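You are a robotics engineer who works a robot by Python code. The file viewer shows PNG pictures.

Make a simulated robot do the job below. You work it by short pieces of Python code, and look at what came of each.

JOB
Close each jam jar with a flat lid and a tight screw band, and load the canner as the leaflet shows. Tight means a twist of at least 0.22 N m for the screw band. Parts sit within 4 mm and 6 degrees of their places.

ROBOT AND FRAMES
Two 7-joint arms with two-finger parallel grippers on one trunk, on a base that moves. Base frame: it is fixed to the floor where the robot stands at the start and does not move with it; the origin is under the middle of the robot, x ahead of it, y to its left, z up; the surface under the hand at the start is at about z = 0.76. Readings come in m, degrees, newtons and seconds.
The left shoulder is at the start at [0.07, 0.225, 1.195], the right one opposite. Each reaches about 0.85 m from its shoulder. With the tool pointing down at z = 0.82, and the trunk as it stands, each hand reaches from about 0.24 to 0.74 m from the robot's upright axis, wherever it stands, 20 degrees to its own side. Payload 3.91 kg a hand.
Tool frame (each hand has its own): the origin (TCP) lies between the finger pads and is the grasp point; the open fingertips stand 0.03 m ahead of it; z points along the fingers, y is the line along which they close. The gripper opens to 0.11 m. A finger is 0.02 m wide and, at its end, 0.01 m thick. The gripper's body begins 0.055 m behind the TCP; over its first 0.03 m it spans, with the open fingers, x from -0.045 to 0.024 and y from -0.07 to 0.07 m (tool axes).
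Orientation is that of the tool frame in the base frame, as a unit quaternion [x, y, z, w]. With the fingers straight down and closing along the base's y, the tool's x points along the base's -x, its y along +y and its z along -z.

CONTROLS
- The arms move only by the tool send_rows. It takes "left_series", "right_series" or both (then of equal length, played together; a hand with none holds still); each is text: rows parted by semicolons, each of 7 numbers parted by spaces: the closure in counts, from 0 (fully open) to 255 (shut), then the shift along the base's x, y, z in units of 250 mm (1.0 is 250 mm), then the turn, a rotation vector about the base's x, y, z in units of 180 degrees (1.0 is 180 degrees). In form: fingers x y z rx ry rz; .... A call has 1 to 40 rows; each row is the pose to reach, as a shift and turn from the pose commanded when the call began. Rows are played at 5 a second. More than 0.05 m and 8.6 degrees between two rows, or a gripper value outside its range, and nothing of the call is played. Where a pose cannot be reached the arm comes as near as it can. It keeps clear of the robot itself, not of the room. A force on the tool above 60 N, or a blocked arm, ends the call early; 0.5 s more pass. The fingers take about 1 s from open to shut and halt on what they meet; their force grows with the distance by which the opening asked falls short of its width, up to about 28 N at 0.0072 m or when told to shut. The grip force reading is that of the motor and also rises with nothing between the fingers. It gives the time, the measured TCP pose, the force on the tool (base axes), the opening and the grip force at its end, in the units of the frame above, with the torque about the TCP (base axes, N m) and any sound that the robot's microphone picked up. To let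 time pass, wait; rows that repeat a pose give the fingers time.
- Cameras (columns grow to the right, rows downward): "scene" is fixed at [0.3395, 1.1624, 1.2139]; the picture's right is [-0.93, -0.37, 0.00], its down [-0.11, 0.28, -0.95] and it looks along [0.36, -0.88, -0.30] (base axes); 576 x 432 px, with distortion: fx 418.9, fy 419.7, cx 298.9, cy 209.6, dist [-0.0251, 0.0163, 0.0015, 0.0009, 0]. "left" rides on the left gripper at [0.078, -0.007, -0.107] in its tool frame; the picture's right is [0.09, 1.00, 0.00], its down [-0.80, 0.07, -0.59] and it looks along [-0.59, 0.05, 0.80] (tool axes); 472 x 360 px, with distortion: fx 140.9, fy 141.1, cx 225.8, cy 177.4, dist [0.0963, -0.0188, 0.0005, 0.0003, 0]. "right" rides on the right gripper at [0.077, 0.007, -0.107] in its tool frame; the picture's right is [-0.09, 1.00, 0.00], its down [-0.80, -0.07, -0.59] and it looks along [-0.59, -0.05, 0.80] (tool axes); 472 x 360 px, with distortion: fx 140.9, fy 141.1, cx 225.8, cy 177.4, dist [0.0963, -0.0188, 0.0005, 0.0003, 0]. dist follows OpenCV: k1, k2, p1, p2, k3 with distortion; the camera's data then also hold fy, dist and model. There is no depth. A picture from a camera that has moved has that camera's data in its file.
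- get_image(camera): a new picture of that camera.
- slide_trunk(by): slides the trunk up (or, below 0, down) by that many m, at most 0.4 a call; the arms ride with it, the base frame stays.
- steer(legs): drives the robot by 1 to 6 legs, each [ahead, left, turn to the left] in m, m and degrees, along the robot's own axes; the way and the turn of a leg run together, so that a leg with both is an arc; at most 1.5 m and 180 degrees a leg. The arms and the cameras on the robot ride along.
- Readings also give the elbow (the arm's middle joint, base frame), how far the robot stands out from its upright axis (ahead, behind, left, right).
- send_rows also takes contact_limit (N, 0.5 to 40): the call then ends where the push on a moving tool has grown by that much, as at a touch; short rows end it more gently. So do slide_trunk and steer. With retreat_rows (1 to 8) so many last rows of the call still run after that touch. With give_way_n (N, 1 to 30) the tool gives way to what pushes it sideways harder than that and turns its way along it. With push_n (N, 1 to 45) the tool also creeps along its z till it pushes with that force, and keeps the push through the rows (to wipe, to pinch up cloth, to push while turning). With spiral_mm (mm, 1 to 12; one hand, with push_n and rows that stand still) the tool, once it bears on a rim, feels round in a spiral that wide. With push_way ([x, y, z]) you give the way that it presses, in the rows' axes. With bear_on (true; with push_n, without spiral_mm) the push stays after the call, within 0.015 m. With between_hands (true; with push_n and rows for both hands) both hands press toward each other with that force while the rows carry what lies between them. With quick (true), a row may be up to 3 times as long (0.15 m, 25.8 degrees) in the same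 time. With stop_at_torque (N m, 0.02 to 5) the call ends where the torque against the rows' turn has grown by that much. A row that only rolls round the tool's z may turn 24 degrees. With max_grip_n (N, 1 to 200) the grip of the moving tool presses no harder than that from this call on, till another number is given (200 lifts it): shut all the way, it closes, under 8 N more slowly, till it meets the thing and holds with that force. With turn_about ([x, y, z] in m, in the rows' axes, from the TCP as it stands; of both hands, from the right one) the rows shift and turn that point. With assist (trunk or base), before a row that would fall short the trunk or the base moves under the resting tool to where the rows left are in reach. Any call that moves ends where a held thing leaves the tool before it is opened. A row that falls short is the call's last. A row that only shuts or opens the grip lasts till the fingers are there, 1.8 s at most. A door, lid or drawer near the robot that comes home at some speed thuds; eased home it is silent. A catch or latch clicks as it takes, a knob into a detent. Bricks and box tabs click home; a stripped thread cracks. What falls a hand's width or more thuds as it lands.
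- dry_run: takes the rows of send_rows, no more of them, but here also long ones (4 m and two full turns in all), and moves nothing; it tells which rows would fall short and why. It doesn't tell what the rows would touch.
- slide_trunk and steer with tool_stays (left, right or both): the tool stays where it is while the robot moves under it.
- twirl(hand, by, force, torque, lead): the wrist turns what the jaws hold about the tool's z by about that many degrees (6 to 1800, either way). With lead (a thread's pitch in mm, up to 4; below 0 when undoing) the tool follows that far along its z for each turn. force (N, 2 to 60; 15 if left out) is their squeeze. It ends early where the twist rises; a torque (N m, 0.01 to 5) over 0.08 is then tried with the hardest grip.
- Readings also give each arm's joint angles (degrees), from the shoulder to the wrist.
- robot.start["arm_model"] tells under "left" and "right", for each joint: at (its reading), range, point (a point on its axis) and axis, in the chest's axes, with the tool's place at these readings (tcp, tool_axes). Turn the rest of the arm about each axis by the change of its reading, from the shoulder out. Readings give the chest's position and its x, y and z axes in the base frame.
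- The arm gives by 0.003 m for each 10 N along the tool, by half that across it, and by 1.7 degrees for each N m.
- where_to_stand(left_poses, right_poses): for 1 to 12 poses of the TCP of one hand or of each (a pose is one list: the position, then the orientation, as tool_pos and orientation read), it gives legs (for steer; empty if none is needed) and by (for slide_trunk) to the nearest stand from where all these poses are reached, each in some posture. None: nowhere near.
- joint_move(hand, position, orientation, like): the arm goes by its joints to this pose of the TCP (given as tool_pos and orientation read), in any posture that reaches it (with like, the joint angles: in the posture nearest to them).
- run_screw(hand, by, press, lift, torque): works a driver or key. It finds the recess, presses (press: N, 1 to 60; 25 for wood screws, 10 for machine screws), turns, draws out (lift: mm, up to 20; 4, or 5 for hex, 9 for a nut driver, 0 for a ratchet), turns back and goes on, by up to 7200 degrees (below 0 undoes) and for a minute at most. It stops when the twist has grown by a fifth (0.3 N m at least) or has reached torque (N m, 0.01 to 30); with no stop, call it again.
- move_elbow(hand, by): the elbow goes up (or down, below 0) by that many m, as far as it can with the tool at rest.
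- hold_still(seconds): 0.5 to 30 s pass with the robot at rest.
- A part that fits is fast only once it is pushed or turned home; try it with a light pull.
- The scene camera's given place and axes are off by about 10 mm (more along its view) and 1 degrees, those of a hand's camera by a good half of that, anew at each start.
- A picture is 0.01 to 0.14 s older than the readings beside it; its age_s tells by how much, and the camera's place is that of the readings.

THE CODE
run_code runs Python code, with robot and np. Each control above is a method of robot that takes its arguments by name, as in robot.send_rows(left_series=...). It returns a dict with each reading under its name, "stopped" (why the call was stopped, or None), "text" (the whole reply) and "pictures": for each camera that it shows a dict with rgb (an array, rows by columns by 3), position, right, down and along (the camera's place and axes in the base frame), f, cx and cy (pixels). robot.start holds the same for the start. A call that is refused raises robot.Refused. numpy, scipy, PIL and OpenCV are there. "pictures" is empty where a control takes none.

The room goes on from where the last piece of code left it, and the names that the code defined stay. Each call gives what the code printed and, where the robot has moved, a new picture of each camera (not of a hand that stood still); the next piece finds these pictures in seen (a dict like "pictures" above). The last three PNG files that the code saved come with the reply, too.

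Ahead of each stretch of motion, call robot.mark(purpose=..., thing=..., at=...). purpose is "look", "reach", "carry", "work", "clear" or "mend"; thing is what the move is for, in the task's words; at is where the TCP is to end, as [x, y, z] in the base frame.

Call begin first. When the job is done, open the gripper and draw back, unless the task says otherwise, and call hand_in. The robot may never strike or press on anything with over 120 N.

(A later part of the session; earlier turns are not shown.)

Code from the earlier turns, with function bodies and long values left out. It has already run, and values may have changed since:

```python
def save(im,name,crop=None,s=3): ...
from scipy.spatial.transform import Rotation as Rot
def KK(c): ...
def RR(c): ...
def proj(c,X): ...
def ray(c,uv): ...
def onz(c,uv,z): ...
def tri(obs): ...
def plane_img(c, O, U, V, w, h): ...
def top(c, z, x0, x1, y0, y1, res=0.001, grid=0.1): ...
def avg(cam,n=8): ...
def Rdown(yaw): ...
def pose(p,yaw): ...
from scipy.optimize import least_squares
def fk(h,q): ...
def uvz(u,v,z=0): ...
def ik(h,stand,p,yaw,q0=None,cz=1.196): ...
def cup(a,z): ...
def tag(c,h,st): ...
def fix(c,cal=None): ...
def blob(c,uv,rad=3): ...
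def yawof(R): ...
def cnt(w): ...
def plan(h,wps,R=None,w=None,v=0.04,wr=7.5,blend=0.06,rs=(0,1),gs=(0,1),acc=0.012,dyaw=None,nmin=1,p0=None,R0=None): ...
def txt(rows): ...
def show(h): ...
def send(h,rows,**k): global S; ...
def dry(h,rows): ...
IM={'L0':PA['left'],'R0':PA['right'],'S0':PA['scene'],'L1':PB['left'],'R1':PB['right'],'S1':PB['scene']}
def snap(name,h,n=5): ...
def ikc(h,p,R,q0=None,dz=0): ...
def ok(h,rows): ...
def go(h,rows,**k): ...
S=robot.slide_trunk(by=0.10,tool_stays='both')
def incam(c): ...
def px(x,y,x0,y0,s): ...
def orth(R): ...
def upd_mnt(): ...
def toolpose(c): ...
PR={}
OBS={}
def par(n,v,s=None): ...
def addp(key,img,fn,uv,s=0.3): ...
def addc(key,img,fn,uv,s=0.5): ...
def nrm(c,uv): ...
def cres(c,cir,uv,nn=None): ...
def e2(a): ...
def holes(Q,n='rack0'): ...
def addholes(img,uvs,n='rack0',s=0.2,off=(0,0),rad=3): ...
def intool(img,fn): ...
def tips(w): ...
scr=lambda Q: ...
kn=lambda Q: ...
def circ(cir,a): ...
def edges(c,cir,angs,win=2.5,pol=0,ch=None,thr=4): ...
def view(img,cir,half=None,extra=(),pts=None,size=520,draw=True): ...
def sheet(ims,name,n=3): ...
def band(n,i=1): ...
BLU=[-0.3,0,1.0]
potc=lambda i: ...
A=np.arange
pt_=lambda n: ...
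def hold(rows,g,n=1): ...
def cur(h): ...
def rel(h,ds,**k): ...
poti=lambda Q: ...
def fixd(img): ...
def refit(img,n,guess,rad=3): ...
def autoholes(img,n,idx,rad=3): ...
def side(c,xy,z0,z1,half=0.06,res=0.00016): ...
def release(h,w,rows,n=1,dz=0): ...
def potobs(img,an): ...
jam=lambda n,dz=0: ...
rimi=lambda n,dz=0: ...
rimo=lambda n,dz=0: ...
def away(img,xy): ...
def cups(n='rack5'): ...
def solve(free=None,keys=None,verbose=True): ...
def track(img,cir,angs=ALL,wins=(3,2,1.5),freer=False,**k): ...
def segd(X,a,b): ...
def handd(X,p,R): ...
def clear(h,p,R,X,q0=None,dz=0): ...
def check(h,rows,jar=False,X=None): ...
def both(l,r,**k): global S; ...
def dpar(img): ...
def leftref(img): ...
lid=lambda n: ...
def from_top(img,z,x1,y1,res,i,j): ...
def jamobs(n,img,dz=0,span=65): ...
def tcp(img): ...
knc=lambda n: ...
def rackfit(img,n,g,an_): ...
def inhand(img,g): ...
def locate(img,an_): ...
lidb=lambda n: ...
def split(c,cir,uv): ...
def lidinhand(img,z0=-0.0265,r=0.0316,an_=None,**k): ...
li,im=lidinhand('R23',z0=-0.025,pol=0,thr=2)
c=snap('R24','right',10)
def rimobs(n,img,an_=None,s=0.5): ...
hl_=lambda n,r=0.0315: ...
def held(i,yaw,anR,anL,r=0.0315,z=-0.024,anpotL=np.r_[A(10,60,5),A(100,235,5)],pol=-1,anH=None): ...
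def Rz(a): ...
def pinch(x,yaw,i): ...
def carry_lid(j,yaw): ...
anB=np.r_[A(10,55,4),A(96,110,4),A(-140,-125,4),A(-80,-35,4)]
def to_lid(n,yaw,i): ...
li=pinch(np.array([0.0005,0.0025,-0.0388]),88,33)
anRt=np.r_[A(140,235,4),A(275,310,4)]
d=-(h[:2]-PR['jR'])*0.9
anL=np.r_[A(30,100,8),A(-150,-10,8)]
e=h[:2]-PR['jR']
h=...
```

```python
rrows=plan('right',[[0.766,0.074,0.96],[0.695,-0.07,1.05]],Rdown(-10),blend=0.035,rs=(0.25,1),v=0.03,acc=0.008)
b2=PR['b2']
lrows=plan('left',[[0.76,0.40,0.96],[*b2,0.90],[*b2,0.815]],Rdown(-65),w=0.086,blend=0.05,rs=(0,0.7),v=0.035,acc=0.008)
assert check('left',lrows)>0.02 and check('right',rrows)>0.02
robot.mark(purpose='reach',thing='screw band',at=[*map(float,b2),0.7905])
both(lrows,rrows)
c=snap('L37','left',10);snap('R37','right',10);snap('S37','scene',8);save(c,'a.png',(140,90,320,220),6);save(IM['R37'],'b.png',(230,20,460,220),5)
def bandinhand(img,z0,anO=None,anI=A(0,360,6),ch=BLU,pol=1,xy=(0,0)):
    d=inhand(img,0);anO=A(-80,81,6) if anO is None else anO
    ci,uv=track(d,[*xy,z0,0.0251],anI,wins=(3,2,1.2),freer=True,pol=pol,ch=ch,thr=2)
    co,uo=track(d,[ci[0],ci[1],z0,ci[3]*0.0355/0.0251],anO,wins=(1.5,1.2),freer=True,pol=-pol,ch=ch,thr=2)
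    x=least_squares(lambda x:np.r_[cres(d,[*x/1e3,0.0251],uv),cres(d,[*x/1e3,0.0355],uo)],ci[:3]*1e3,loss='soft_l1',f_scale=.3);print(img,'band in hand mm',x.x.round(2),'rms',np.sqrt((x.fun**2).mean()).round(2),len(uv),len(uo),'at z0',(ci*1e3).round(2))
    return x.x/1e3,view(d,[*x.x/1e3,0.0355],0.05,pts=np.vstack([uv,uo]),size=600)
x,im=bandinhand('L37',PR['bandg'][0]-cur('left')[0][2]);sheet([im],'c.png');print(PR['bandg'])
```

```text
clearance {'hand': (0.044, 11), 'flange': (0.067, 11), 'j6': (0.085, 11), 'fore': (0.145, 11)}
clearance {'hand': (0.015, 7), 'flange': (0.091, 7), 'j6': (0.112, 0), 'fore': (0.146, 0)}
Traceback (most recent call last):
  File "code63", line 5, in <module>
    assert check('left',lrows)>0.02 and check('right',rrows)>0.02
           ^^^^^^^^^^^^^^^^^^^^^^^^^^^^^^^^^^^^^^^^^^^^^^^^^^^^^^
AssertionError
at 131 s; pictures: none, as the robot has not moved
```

```python
rrows=plan('right',[[0.766,0.074,0.97],[0.72,0.02,1.035],[0.69,-0.07,1.06]],Rdown(-10),blend=0.035,rs=(0.25,1),v=0.03,acc=0.008)
assert check('left',lrows)>0.02 and check('right',rrows)>0.02
robot.mark(purpose='reach',thing='screw band',at=[*map(float,b2),0.7905])
both(lrows,rrows)
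c=snap('L37','left',10);snap('R37','right',10);snap('S37','scene',8);save(c,'a.png',(140,90,320,220),6);save(IM['R37'],'b.png',(230,20,460,220),5)
def bandinhand(img,z0,anO=None,anI=A(0,360,6),ch=BLU,pol=1,xy=(0,0)):
    d=inhand(img,0);anO=A(-80,81,6) if anO is None else anO
    ci,uv=track(d,[*xy,z0,0.0251],anI,wins=(3,2,1.2),freer=True,pol=pol,ch=ch,thr=2)
    co,uo=track(d,[ci[0],ci[1],z0,ci[3]*0.0355/0.0251],anO,wins=(1.5,1.2),freer=True,pol=-pol,ch=ch,thr=2)
    x=least_squares(lambda x:np.r_[cres(d,[*x/1e3,0.0251],uv),cres(d,[*x/1e3,0.0355],uo)],ci[:3]*1e3,loss='soft_l1',f_scale=.3);print(img,'band in hand mm',x.x.round(2),'rms',np.sqrt((x.fun**2).mean()).round(2),len(uv),len(uo),'at z0',(ci*1e3).round(2))
    return x.x/1e3,view(d,[*x.x/1e3,0.0355],0.05,pts=np.vstack([uv,uo]),size=600)
x,im=bandinhand('L37',PR['bandg'][0]-cur('left')[0][2]);sheet([im],'c.png');print(PR['bandg'])
```

```text
clearance {'hand': (0.044, 11), 'flange': (0.067, 11), 'j6': (0.085, 11), 'fore': (0.145, 11)}
clearance {'hand': (0.041, 7), 'flange': (0.099, 0), 'j6': (0.112, 0), 'fore': (0.146, 0)}
13 every row is in reach
left t 134.5 p [0.7341 0.3877 0.8148] yaw -64.8 z [ 0.002  0.001 -1.   ] w 0.086 g 0.0 F [-0.2, 0.0, 0.6] T [-0.03, 0.02, 0.0] 
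   q [77.9, 64.0, -123.0, 109.9, -49.2, -19.1, 78.3] elb [0.6521, 0.5996, 1.2608] chest [0.3436, 0.1698, 1.3011] stop None
   >> left joints allow a turn about the tool's z of: [250.0, -100.0]
   >> right joints allow a turn about the tool's z of: [10.0, -340.0]
right t 134.5 p [ 0.6899 -0.0707  1.0605] yaw -9.9 z [ 0.005 -0.004 -1.   ] w 0.0716 g 0.1 F [-0.7, 0.3, 0.5] T [0.0, -0.01, -0.01] 
   q [117.0, 42.5, -115.5, 123.5, -73.7, 12.1, 165.6] elb [0.5231, -0.2983, 1.4009] chest [0.3436, 0.1698, 1.3011] stop None
   >> left joints allow a turn about the tool's z of: [250.0, -100.0]
   >> right joints allow a turn about the tool's z of: [10.0, -340.0]
L37 band in hand mm [ -3.62   0.43 -40.49] rms 0.16 60 27 at z0 [ -2.52   0.54 -42.59  25.53]
[0.77220786 0.03548969 0.02515139]
at 135 s; pictures: scene, right, left, a.png, b.png, c.png
```

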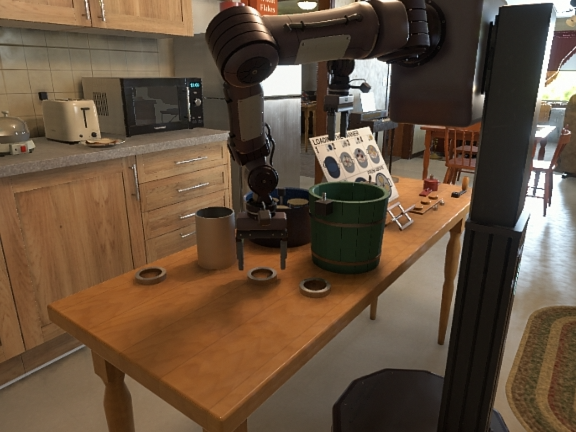

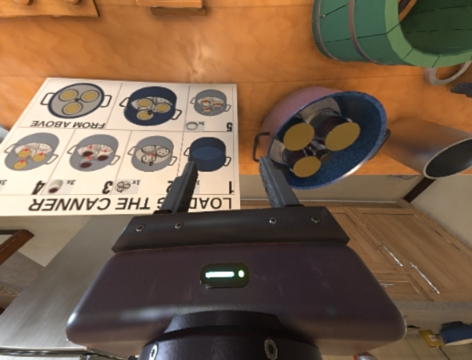

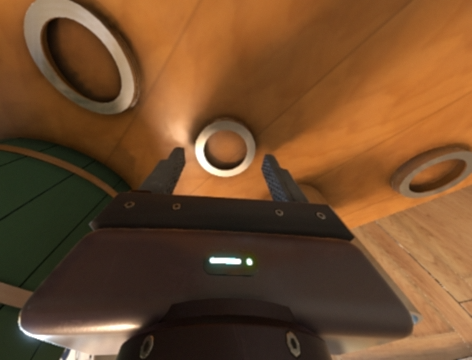

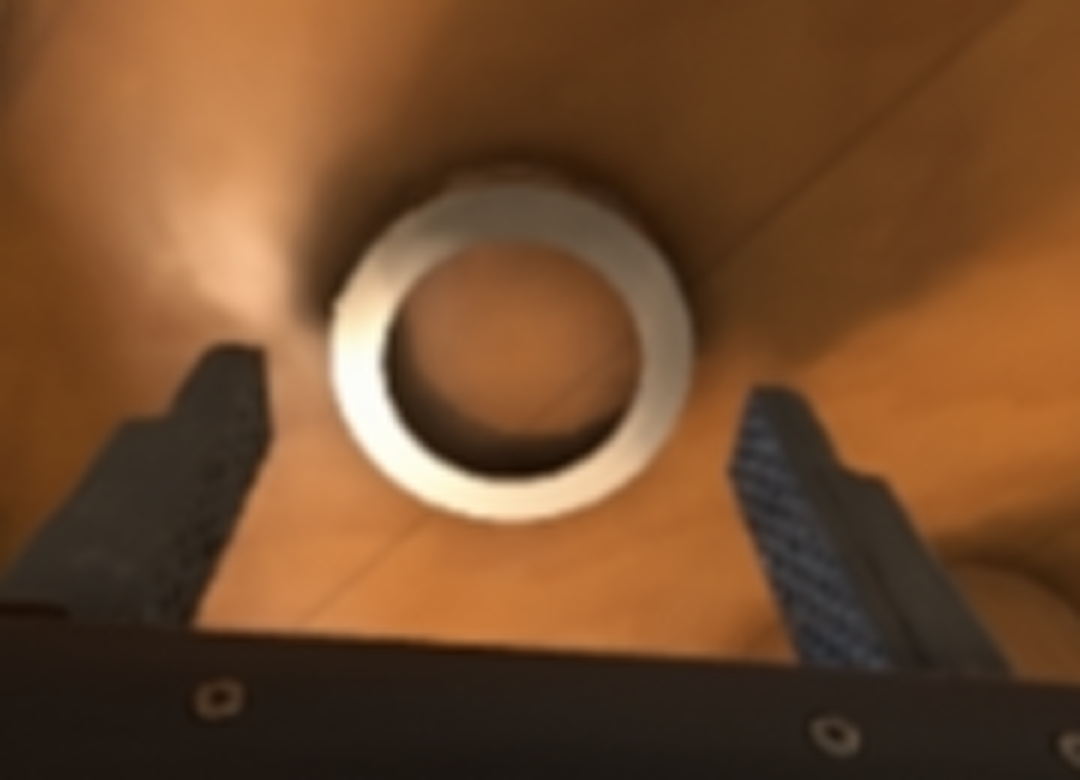

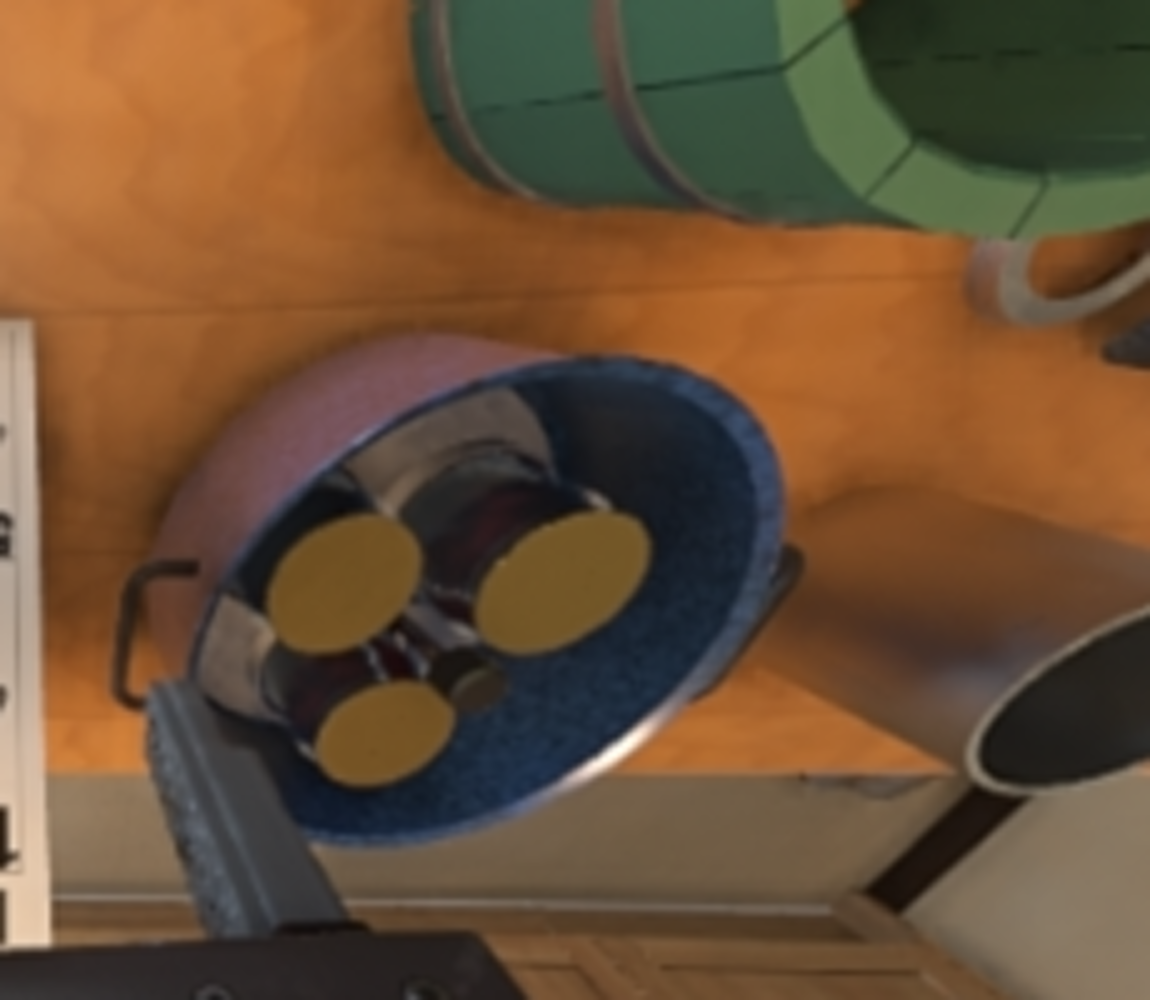

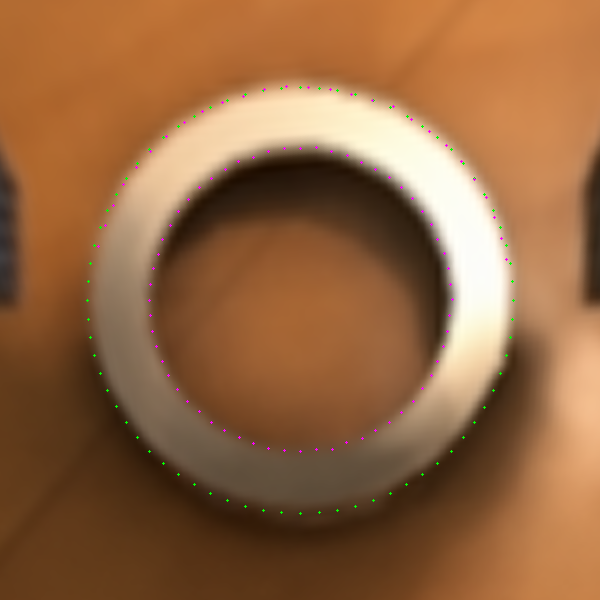

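```python
dpar('L37');dpar('R37')
for b in('b1','b2','b3'):
    ci,uv=track('L37',band(b,2)(PR),A(0,360,6),wins=(3,2,1.2),freer=True,pol=1,ch=BLU,thr=2);addc(b+'L37i','L37',band(b,2),uv,0.4);print(b,ci.round(4))
    a0=away('L37',PR[b]);co,uv=track('L37',[ci[0],ci[1],ci[2],0.0357],a0+A(-70,71,7),wins=(1.5,1.2),freer=True,pol=-1,ch=BLU,thr=2);addc(b+'L37o','L37',band(b,1),uv,0.5);print(co.round(4))
addp('tipL37','L37',intool('L37',tips(.086)),[px(x,y,140,90,6) for x,y in [(264,346),(273,437),(752,385),(727,473)]],0.5)
anRw=np.r_[A(100,160,4),A(-5,25,4)]
potobs('R37',anRw)
par('lidz',[0.8575],0.003);par('dL',[0,0],1);del PR['dL']
LJ={'jL':'kL','jBk':'kB','jR':'kR'}
lidon=lambda n:(lambda Q:[*Q[n],Q['lidz'][0],0.0315])
for j,n in LJ.items():
    par(n,PR[j])
    for img in ['R37']+(['L32'] if n!='kR' else []):
        if 'd'+img not in PR: dpar(img);leftref(img)
        ci,uv=track(img,lidon(n)(PR),A(0,360,8),wins=(2,1.2),pol=-1,ch=[1,0,-1],thr=2,freer=True);addc(n+img,img,lidon(n),uv,0.6);print(n,img,ci.round(4))
ci,uv=track('R36',lidon('kR')(PR),A(0,360,8),wins=(2,1.2),pol=-1,ch=[1,0,-1],thr=2,freer=True);addc('kRR36','R36',lidon('kR'),uv,0.6);potobs('R36',anRt)
ci,uv=track('R29',lidon('kL')(PR),A(0,360,8),wins=(2,1.2),pol=-1,ch=[1,0,-1],thr=2,freer=True);addc('kLR29','R29',lidon('kL'),uv,0.6);potobs('R29',anB)
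used={'d'+o[1] for o in OBS.values()}
def allfree(): 
    used={'d'+o[1] for o in OBS.values()}
    return [n for n in PR if not((n[0]=='d' and n not in used) or (n[0]=='h' and n!='h1'))]
solve(allfree(),verbose=False)
for n in ['left','right','tip','pot','rack7','jL','jBk','jR','kL','kB','kR','lidz','jarg','bandg','b1','b2','b3','dL37']: print(n,PR[n].round(4))
print(tcp('L37'))
```

```text
b1 [0.5988 0.3969 0.7722 0.0257]
[0.5987 0.3964 0.7722 0.0351]
b2 [0.7335 0.3902 0.7722 0.0255]
[0.7338 0.3894 0.7722 0.0352]
b3 [0.9763 0.4881 0.7722 0.0253]
[0.9793 0.4887 0.7722 0.0345]
kL R37 [0.7887 0.1595 0.8575 0.0314]
kL L32 [0.7902 0.1609 0.8575 0.0331]
kB R37 [0.8513 0.0954 0.8575 0.0315]
kB L32 [0.8538 0.096  0.8575 0.0318]
kR R37 [0.7641 0.0724 0.8575 0.0312]
left [-0.0001  0.003  -0.0031 -0.0024 -0.0089 -0.0028]
right [-0.001  -0.0061 -0.0095  0.0069  0.0032  0.002 ]
tip [0.0093 0.001  0.0304]
pot [0.8021 0.1105 0.877  0.1055 0.1116]
rack7 [ 0.8036  0.1104  0.7659 -0.2666]
jL [0.7911 0.1605]
jBk [0.8532 0.0967]
jR [0.7667 0.0739]
kL [0.7906 0.1609]
kB [0.8532 0.0964]
kR [0.7663 0.0737]
lidz [0.8572]
jarg [0.8394 0.0265 0.8483 0.0266 0.0312]
bandg [0.7723 0.0354 0.0254]
b1 [0.5999 0.3969]
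b2 [0.7339 0.39  ]
b3 [0.9769 0.4876]
dL37 [ 0.0007 -0.0001 -0.0008]
[0.7346276  0.38715279 0.81418001]
at 135 s; pictures: none, as the robot has not moved
```

```python
d=(PR['b2']-tcp('L37')[:2])*0.85
rows=hold(rel('left',[[*d,-0.007],[*d,0.7918-tcp('L37')[2]]],R=Rdown(-65),w=0.081,v=0.007,acc=0.004,blend=0.003),255)
go('left',rows,max_grip_n=200)
c=snap('L38','left',10);snap('S38','scene',8)
def bandinhand(img,z0,anO=None,anI=A(0,360,6),ch=BLU,pol=1,xy=(0,0),RI=0.0254,RO=0.0353):
    d=inhand(img,0);anO=A(-60,61,6) if anO is None else anO
    ci,uv=track(d,[*xy,z0,RI],anI,wins=(3,2,1.2),freer=True,pol=pol,ch=ch,thr=2)
    co,uo=track(d,[ci[0],ci[1],z0,ci[3]*RO/RI],anO,wins=(1.5,1.2),freer=True,pol=-pol,ch=ch,thr=2)
    x=least_squares(lambda x:np.r_[cres(d,[*x/1e3,RI],uv),cres(d,[*x/1e3,RO],uo)],ci[:3]*1e3,loss='soft_l1',f_scale=.3);print(img,'band in hand mm',x.x.round(2),'rms',np.sqrt((x.fun**2).mean()).round(2),len(uv),len(uo),'at z0',(ci*1e3).round(2))
    return x.x/1e3,view(d,[*x.x/1e3,RO],0.05,pts=np.vstack([uv,uo]),size=600)
x,im=bandinhand('L38',PR['bandg'][0]-cur('left')[0][2]);sheet([im],'a.png')
sheet([side(fixd('S38'),PR['b2'],0.73,0.82)],'b.png')
```

```text
6 rows: every row is in reach
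left t 137.1 p [0.7344 0.3889 0.7931] yaw -64.8 z [-0.004 -0.001 -1.   ] w 0.0685 g 28.1 F [-0.2, 0.3, 0.3] T [-0.02, 0.02, 0.03] 
   q [74.8, 61.9, -123.2, 106.3, -45.9, -18.7, 76.7] elb [0.6548, 0.5927, 1.2526] chest [0.3437, 0.1698, 1.3011] stop None
   >> left joints allow a turn about the tool's z of: [250.0, -100.0]
L38 band in hand mm [ -1.57  -0.16 -18.47] rms 0.15 57 21 at z0 [ -0.35  -0.09 -20.76  25.81]
at 137 s; pictures: scene, left, a.png, b.png
```

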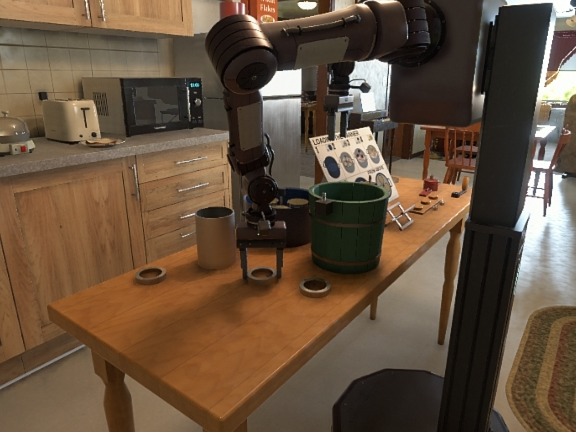

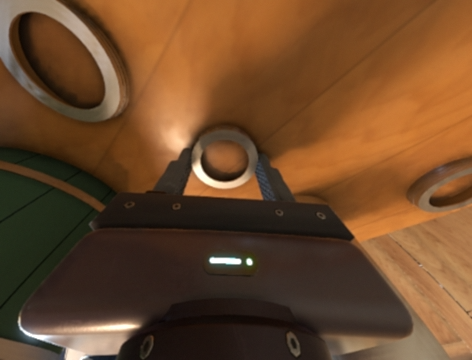

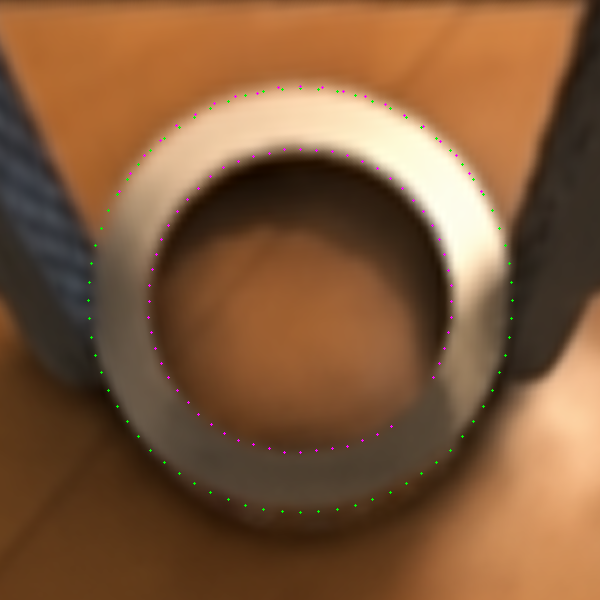

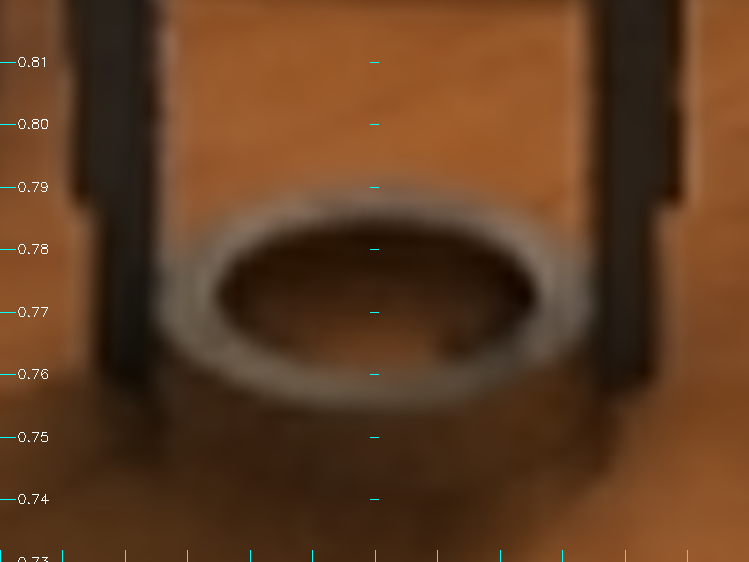

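```python
bi=np.array([-0.001,-0.0001,-0.0195])
def outw(j): v=PR[j]-PR['rack7'][:2];return v/np.linalg.norm(v)
tg=PR['kL']-Rz(-25).apply(bi)[:2];o=outw('jL')
rows=plan('left',[[0.737,0.387,0.935],[*(tg+0.006*o),0.935],[*tg,0.904]],Rdown(-25),blend=[0.08,0.02],rs=(0.4,0.9),v=0.03,acc=0.006)
assert check('left',rows)>0.02
robot.mark(purpose='carry',thing='screw band',at=[*map(float,tg),0.885])
go('left',rows)
c=snap('L39','left',10);snap('R39','right',10);save(c,'a.png',(60,0,400,220),4);save(IM['R39'],'b.png',(240,70,420,210),6)
```

```text
clearance {'hand': (0.03, 8), 'flange': (0.062, 0), 'j6': (0.078, 0), 'fore': (0.135, 0)}
17 rows: every row is in reach
left t 141.7 p [0.7911 0.1608 0.9022] yaw -25.2 z [ 0.001 -0.    -1.   ] w 0.0685 g 28.0 F [0.6, 0.2, -0.5] T [0.01, -0.01, 0.02] 
   q [82.9, 27.2, -105.9, 96.3, -71.5, -8.6, 146.2] elb [0.7482, 0.4323, 1.2616] chest [0.3445, 0.1672, 1.3001] stop None
   >> left joints allow a turn about the tool's z of: [340.0, -30.0]
at 142 s; pictures: scene, left, a.png, b.png
```

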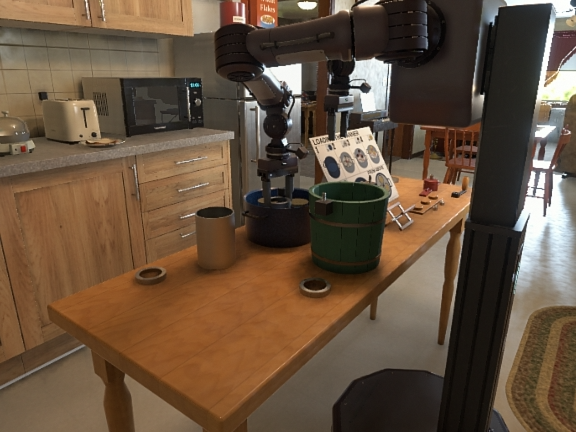

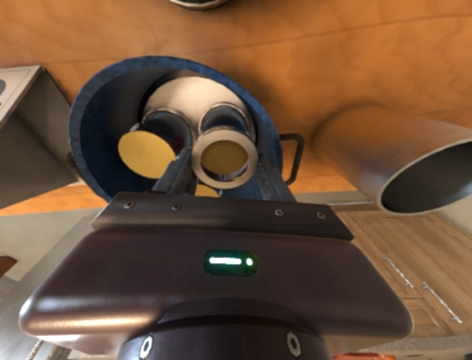

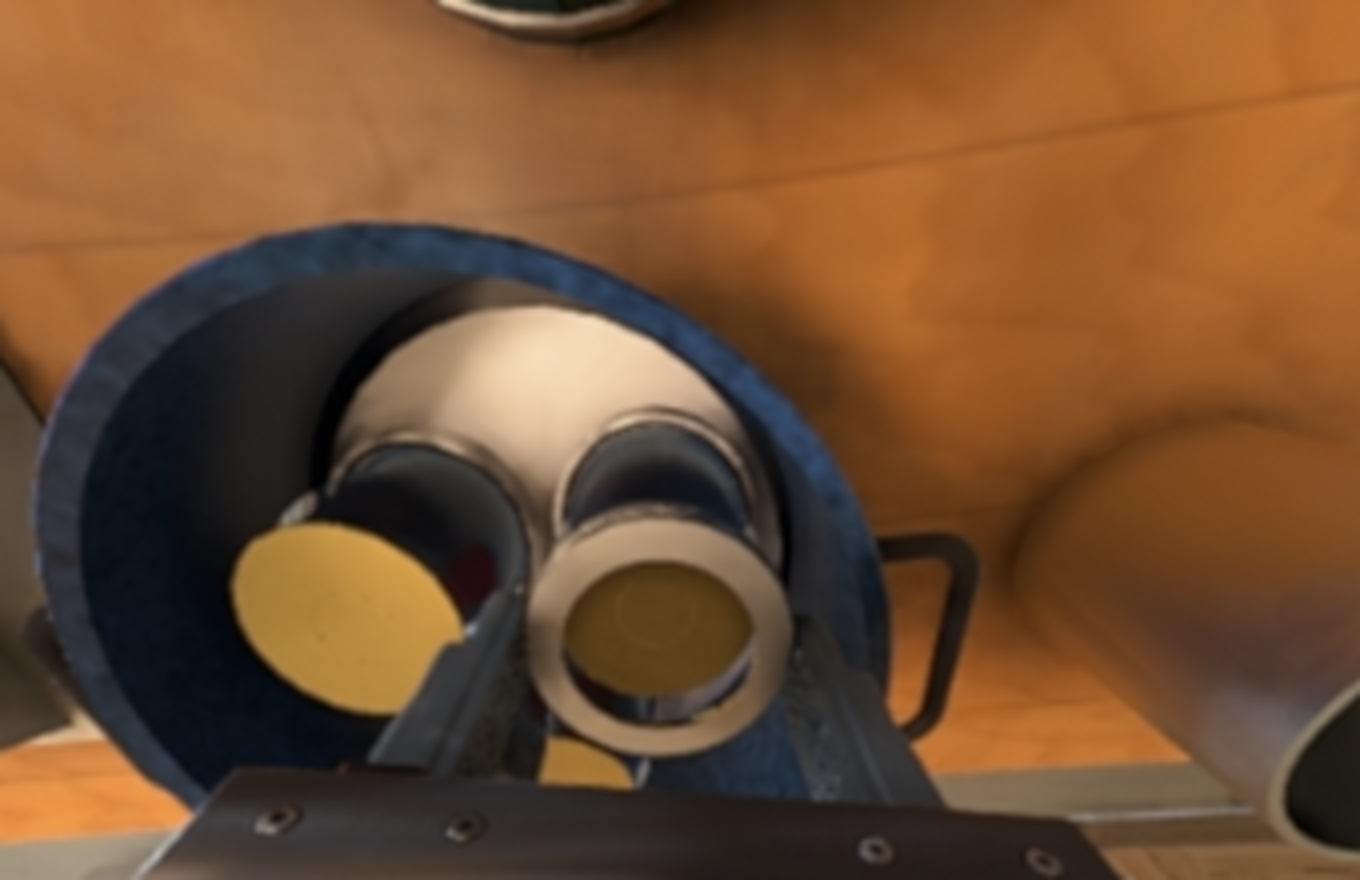

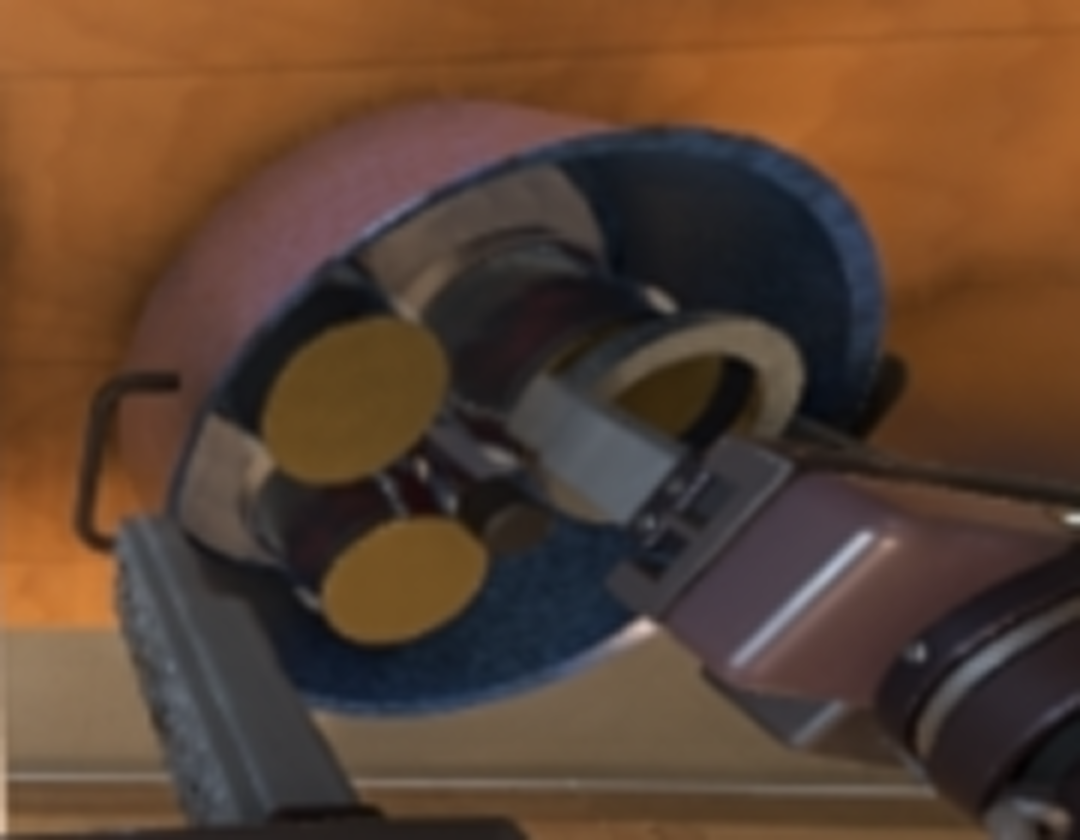

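```python
def visible(img,X,st,held=None,m=0.003):
    c=fixd(img);t=np.linspace(0.02,0.9,120);Y=X[:,None,:]+(c['position']-X)[:,None,:]*t[None,:,None];occ=np.zeros(Y.shape[:2],bool)
    for h in('left','right'):
        p=np.array(st[h+'_tool_pos']);R=Rot.from_quat(st[h+'_orientation']).as_matrix();w=st[h+'_width']/2;Z=(Y-p)@R
        B=[([-0.024,-0.06,-0.11],[0.024,0.06,-0.055]),([-0.046,-0.022,-0.095],[-0.02,0.022,-0.056]),([-0.01,w,-0.055],[0.01,w+0.013,0.03]),([-0.01,-w-0.013,-0.055],[0.01,-w,0.03])]
        if h!=c['h']: B+=[([0.02,-0.025,-0.135],[0.102,0.025,-0.09]),([-0.045,-0.045,-0.3],[0.045,0.045,-0.1])]
        for a,b in B: occ|=((Z>np.array(a)-m)&(Z<np.array(b)+m)).all(2)
    r=np.linalg.norm(Y[...,:2]-PR['rack7'][:2],axis=2);occ|=(r<0.011+m)&(Y[...,2]<0.906)&(Y[...,2]>0.878);occ|=(r<0.004+m)&(Y[...,2]<0.9)
    r=np.linalg.norm(Y[...,:2]-PR['pot'][:2],axis=2);occ|=(r>0.103)&(r<0.114)&(Y[...,2]<0.878)&(X[:,2]<0.87)[:,None]&(np.linalg.norm(X[:,:2]-PR['pot'][:2],axis=1)<0.103)[:,None]
    if held is not None:
        r=np.linalg.norm(Y[...,:2]-held[:2],axis=2);occ|=(r>0.0254-0.0015)&(r<0.0355+0.002)&(Y[...,2]<held[2]+0.002)&(Y[...,2]>held[2]-0.016)
    return ~occ.any(1)
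def vis_an(img,cir,held=None,step=5):
    a=A(0,360,step);return a[visible(img,circ(cir,np.radians(a)),IM[img]['S'],held)]
DONE={}
def bandpose(i,lids,guess=None,plot=True):
    L_,R_='L%d'%i,'R%d'%i
    if L_ not in IM: snap(L_,'left',8);snap(R_,'right',8)
    ks=[];n='h%d'%i
    for img in(L_,R_): dpar(img)
    yw=yawof(Rot.from_quat(IM[L_]['tq']));g=tcp(L_)+Rz(yw).apply(bi) if guess is None else np.array(guess);par(n,g);free=[n,'d'+L_,'d'+R_]
    for k in lids: par('t'+k,PR[k],0.001);free.append('t'+k)
    for img in(L_,R_):
        a=vis_an(img,potc(4)(PR),g,4)
        if img==R_: a=a[np.isin(a,A(100,160,4))|(a<25)]
        potobs(img,a);ks.append('poto'+img)
        for k in lids:
            a=vis_an(img,lidon(k)(PR),g,8)
            if len(a)>7:
                try: ci,uv=track(img,lidon(k)(PR),a,wins=(2,1.2),pol=-1,ch=[1,0,-1],thr=3)
                except Exception: continue
                if len(uv)>4: addc('t'+k+img,img,lidon('t'+k),uv,0.5);ks.append('t'+k+img)
        for r,pol in((0.0254,1),(0.0353,-1)):
            a=vis_an(img,[*g,r],None,6)
            if pol<0: a=a[np.cos(np.radians(a-away(img,g)))>0.2]
            if len(a)<6: continue
            try: ci,uv=track(img,[*g,r],a,wins=(2,1.2),pol=pol,ch=[0,0,1] if pol>0 else None,thr=3)
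            except Exception: continue
            if len(uv)>4: kk=n+img+str(pol);addc(kk,img,hl_(n,r),uv,0.4);ks.append(kk)
    solve(free,ks,verbose=False)
    print('band',PR[n].round(4),'tcp',tcp(L_).round(4),'in hand',(Rz(-yw).apply(PR[n]-tcp(L_))*1e3).round(1),'lids moved',{k:((PR['t'+k]-PR[k])*1e3).round(1).tolist() for k in lids})
    if plot: sheet([view(fixd(img),[*PR[n],0.0353],0.06,extra=[[*PR[n],0.0254]]+[lidon('t'+k)(PR) for k in lids],pts=np.vstack([OBS[k][3] for k in ks if OBS[k][1]==img]),size=700) for img in(L_,R_)],'a.png')
    for k in ks: del OBS[k]
    out={k:PR.pop('t'+k) for k in lids}
    return PR[n],out
h,lk=bandpose(39,['kL','kB','kR']);print(h[:2]-lk['kL'],h[:2]-PR['jL'])
```

```text
band [0.7901 0.1618 0.8836] tcp [0.7911 0.1616 0.9026] in hand [ -1.   -0.3 -19. ] lids moved {'kL': [-1.1, 0.2], 'kB': [0.2, -0.0], 'kR': [-0.5, -0.7]}
[0.00055292 0.00062069] [-0.00098799  0.00128031]
at 142 s; pictures: a.png
```

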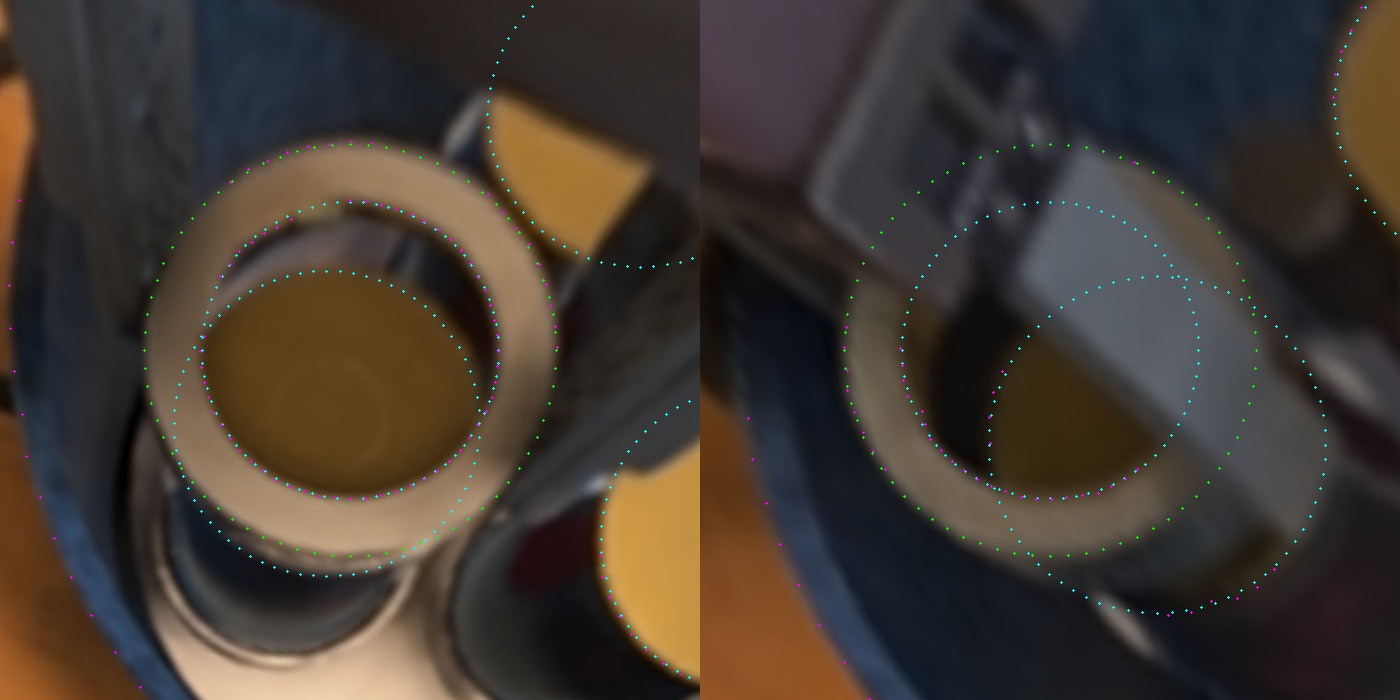

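```python
d=np.array([0.0003,-0.0009])
send('left',rel('left',[[*d,-0.004],[*d,-0.026]],v=0.002,acc=0.002,blend=0.002),contact_limit=3)
bi=np.array([-0.001,-0.0002,-0.019])
h,lk=bandpose(40,['kB','kR']);print(h[:2]-PR['jL'])
```

```text
left t 144.0 p [0.7903 0.1603 0.8902] yaw -25.1 z [ 0. -0. -1.] w 0.0685 g 27.7 F [-0.9, -0.5, 1.0] T [-0.02, 0.03, 0.01] 
   q [81.4, 26.6, -106.3, 95.0, -70.4, -9.5, 145.5] elb [0.7479, 0.4283, 1.251] chest [0.3445, 0.1672, 1.3001] stop stopped in row 9 (left hand): the force on the tool changed by as much as was asked; the commanded pose now lies on the row's line, as far along as the tool got
   >> left joints allow a turn about the tool's z of: [330.0, -30.0]
   >> stopped in row 9 (left hand): the force on the tool changed by as much as was asked; the commanded pose now lies on the row's line, as far along as the tool got
band [0.7885 0.1602 0.8712] tcp [0.7896 0.1601 0.89  ] in hand [ -1.1  -0.4 -18.8] lids moved {'kB': [0.3, 0.1], 'kR': [-0.5, -0.7]}
[-0.00266225 -0.0002495 ]
at 144 s; pictures: scene, left, a.png
```

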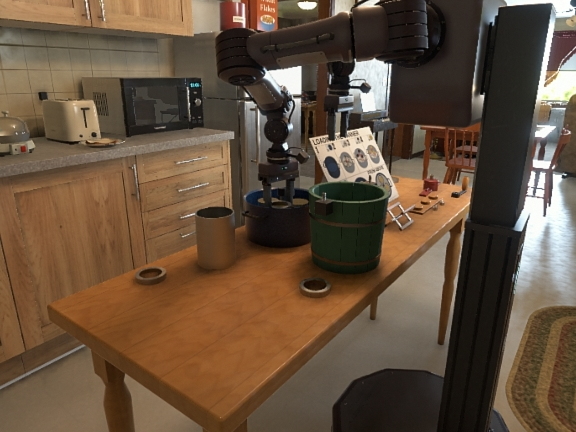

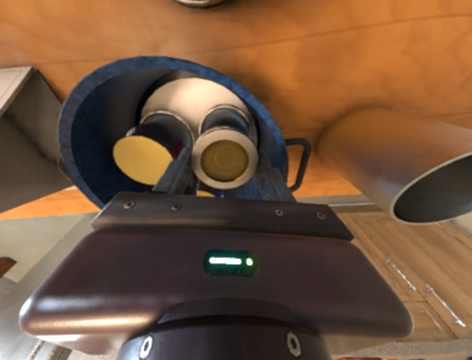

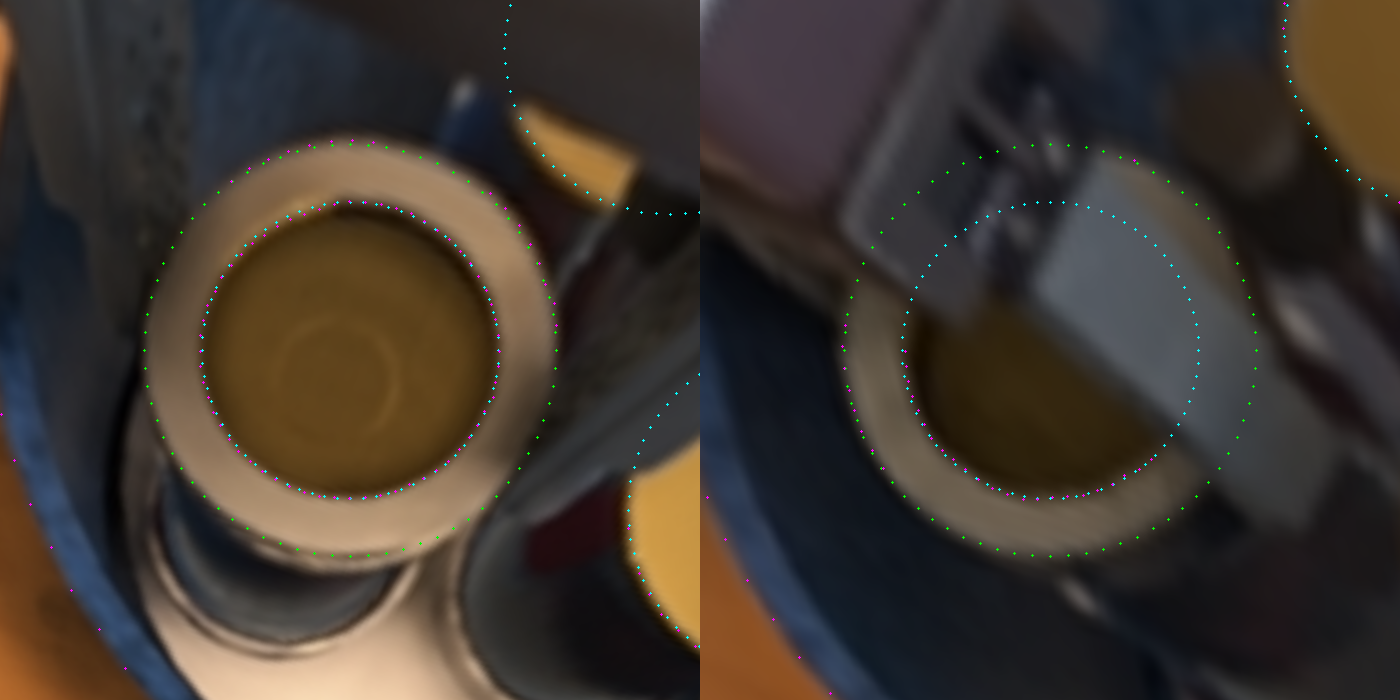

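```python
d=np.array([0.0024,0.0002])
rows=np.array([[255,*(d*0.5/.25),0,0,0,0],[255,*(d/.25),0,0,0,0]]+[[255,*(d/.25),-0.0015*k/.25,0,0,0] for k in range(1,10)])
send('left',rows,contact_limit=3.5)
h,lk=bandpose(41,['kB','kR']);print(h[:2]-PR['jL'])
```

```text
left t 146.3 p [0.7928 0.1611 0.883 ] yaw -25.1 z [ 0.001  0.001 -1.   ] w 0.0685 g 28.0 F [0.2, 0.1, -0.7] T [0.05, -0.03, 0.0] 
   q [80.7, 26.3, -106.6, 93.8, -69.7, -9.9, 144.6] elb [0.7494, 0.4269, 1.2502] chest [0.3446, 0.1671, 1.3001] stop stopped in row 9 (left hand): the force on the tool changed by as much as was asked; the commanded pose now lies on the row's line, as far along as the tool got
   >> left joints allow a turn about the tool's z of: [330.0, -30.0]
   >> stopped in row 9 (left hand): the force on the tool changed by as much as was asked; the commanded pose now lies on the row's line, as far along as the tool got
band [0.791  0.1613 0.8645] tcp [0.7923 0.1611 0.8831] in hand [ -1.2  -0.3 -18.7] lids moved {'kB': [0.2, 0.1], 'kR': [-0.4, -0.7]}
[-0.00007293  0.0008199 ]
at 146 s; pictures: scene, left, a.png
```

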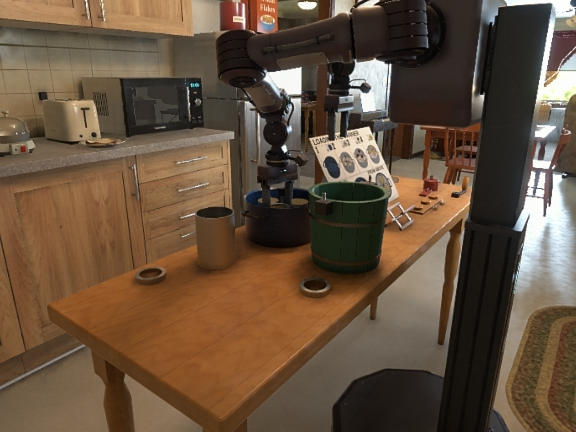

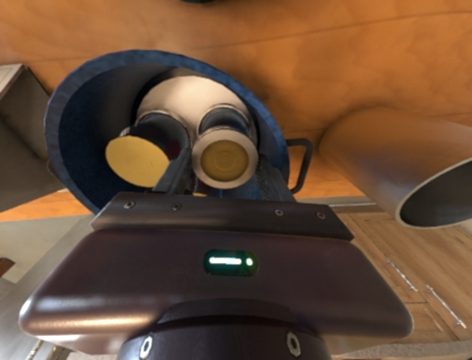

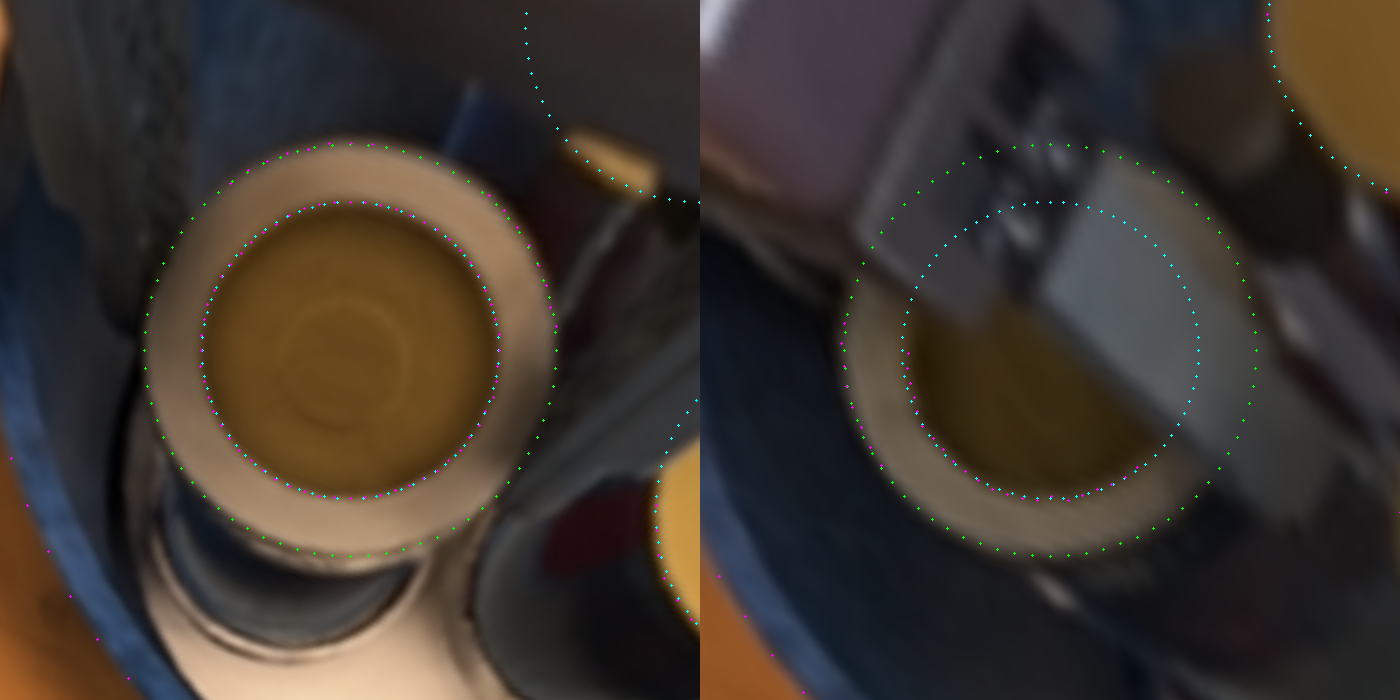

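```python
def turnrows(deg,step,off=(0,0),g=255,shift=(0,0,0)):
    n=int(np.ceil(abs(deg)/step));off=np.array([off[0],off[1],0.])
    return np.array([[g,*((off-Rz(deg*k/n).apply(off)+np.array(shift)*k/n)/.25),0,0,deg*k/n/180] for k in range(1,n+1)])
robot.mark(purpose='work',thing='screw band',at=[0.791,0.1605,0.880])
off=h[:2]-tcp('L41')[:2]
rows=turnrows(-102,8.5,off,shift=(0,-0.0005,0))
assert check('left',rows)>0.02
go('left',rows,push_n=5,stop_at_torque=0.2)
h,lk=bandpose(42,['kB','kR']);print(h[:2]-PR['jL'])
```

```text
clearance {'hand': (0.034, 0), 'flange': (0.082, 11), 'j6': (0.124, 11), 'fore': (0.186, 11)}
12 rows: every row is in reach
left t 149.2 p [0.7909 0.1601 0.8822] yaw -127.3 z [ 0.001  0.    -1.   ] w 0.0685 g 27.1 F [0.2, 1.9, 4.4] T [-0.01, 0.01, 0.02] 
   q [89.7, 22.4, -119.3, 95.4, -60.6, -3.2, 47.7] elb [0.7561, 0.4078, 1.2888] chest [0.3431, 0.1683, 1.299] stop None
   >> left joints allow a turn about the tool's z of: [230.0, -130.0]
band [0.7924 0.1604 0.8633] tcp [0.7917 0.1592 0.8815] in hand [ -1.4  -0.2 -18.2] lids moved {'kB': [0.1, 0.2], 'kR': [0.1, 0.1]}
[ 0.00127466 -0.00004388]
at 149 s; pictures: scene, left, a.png
```

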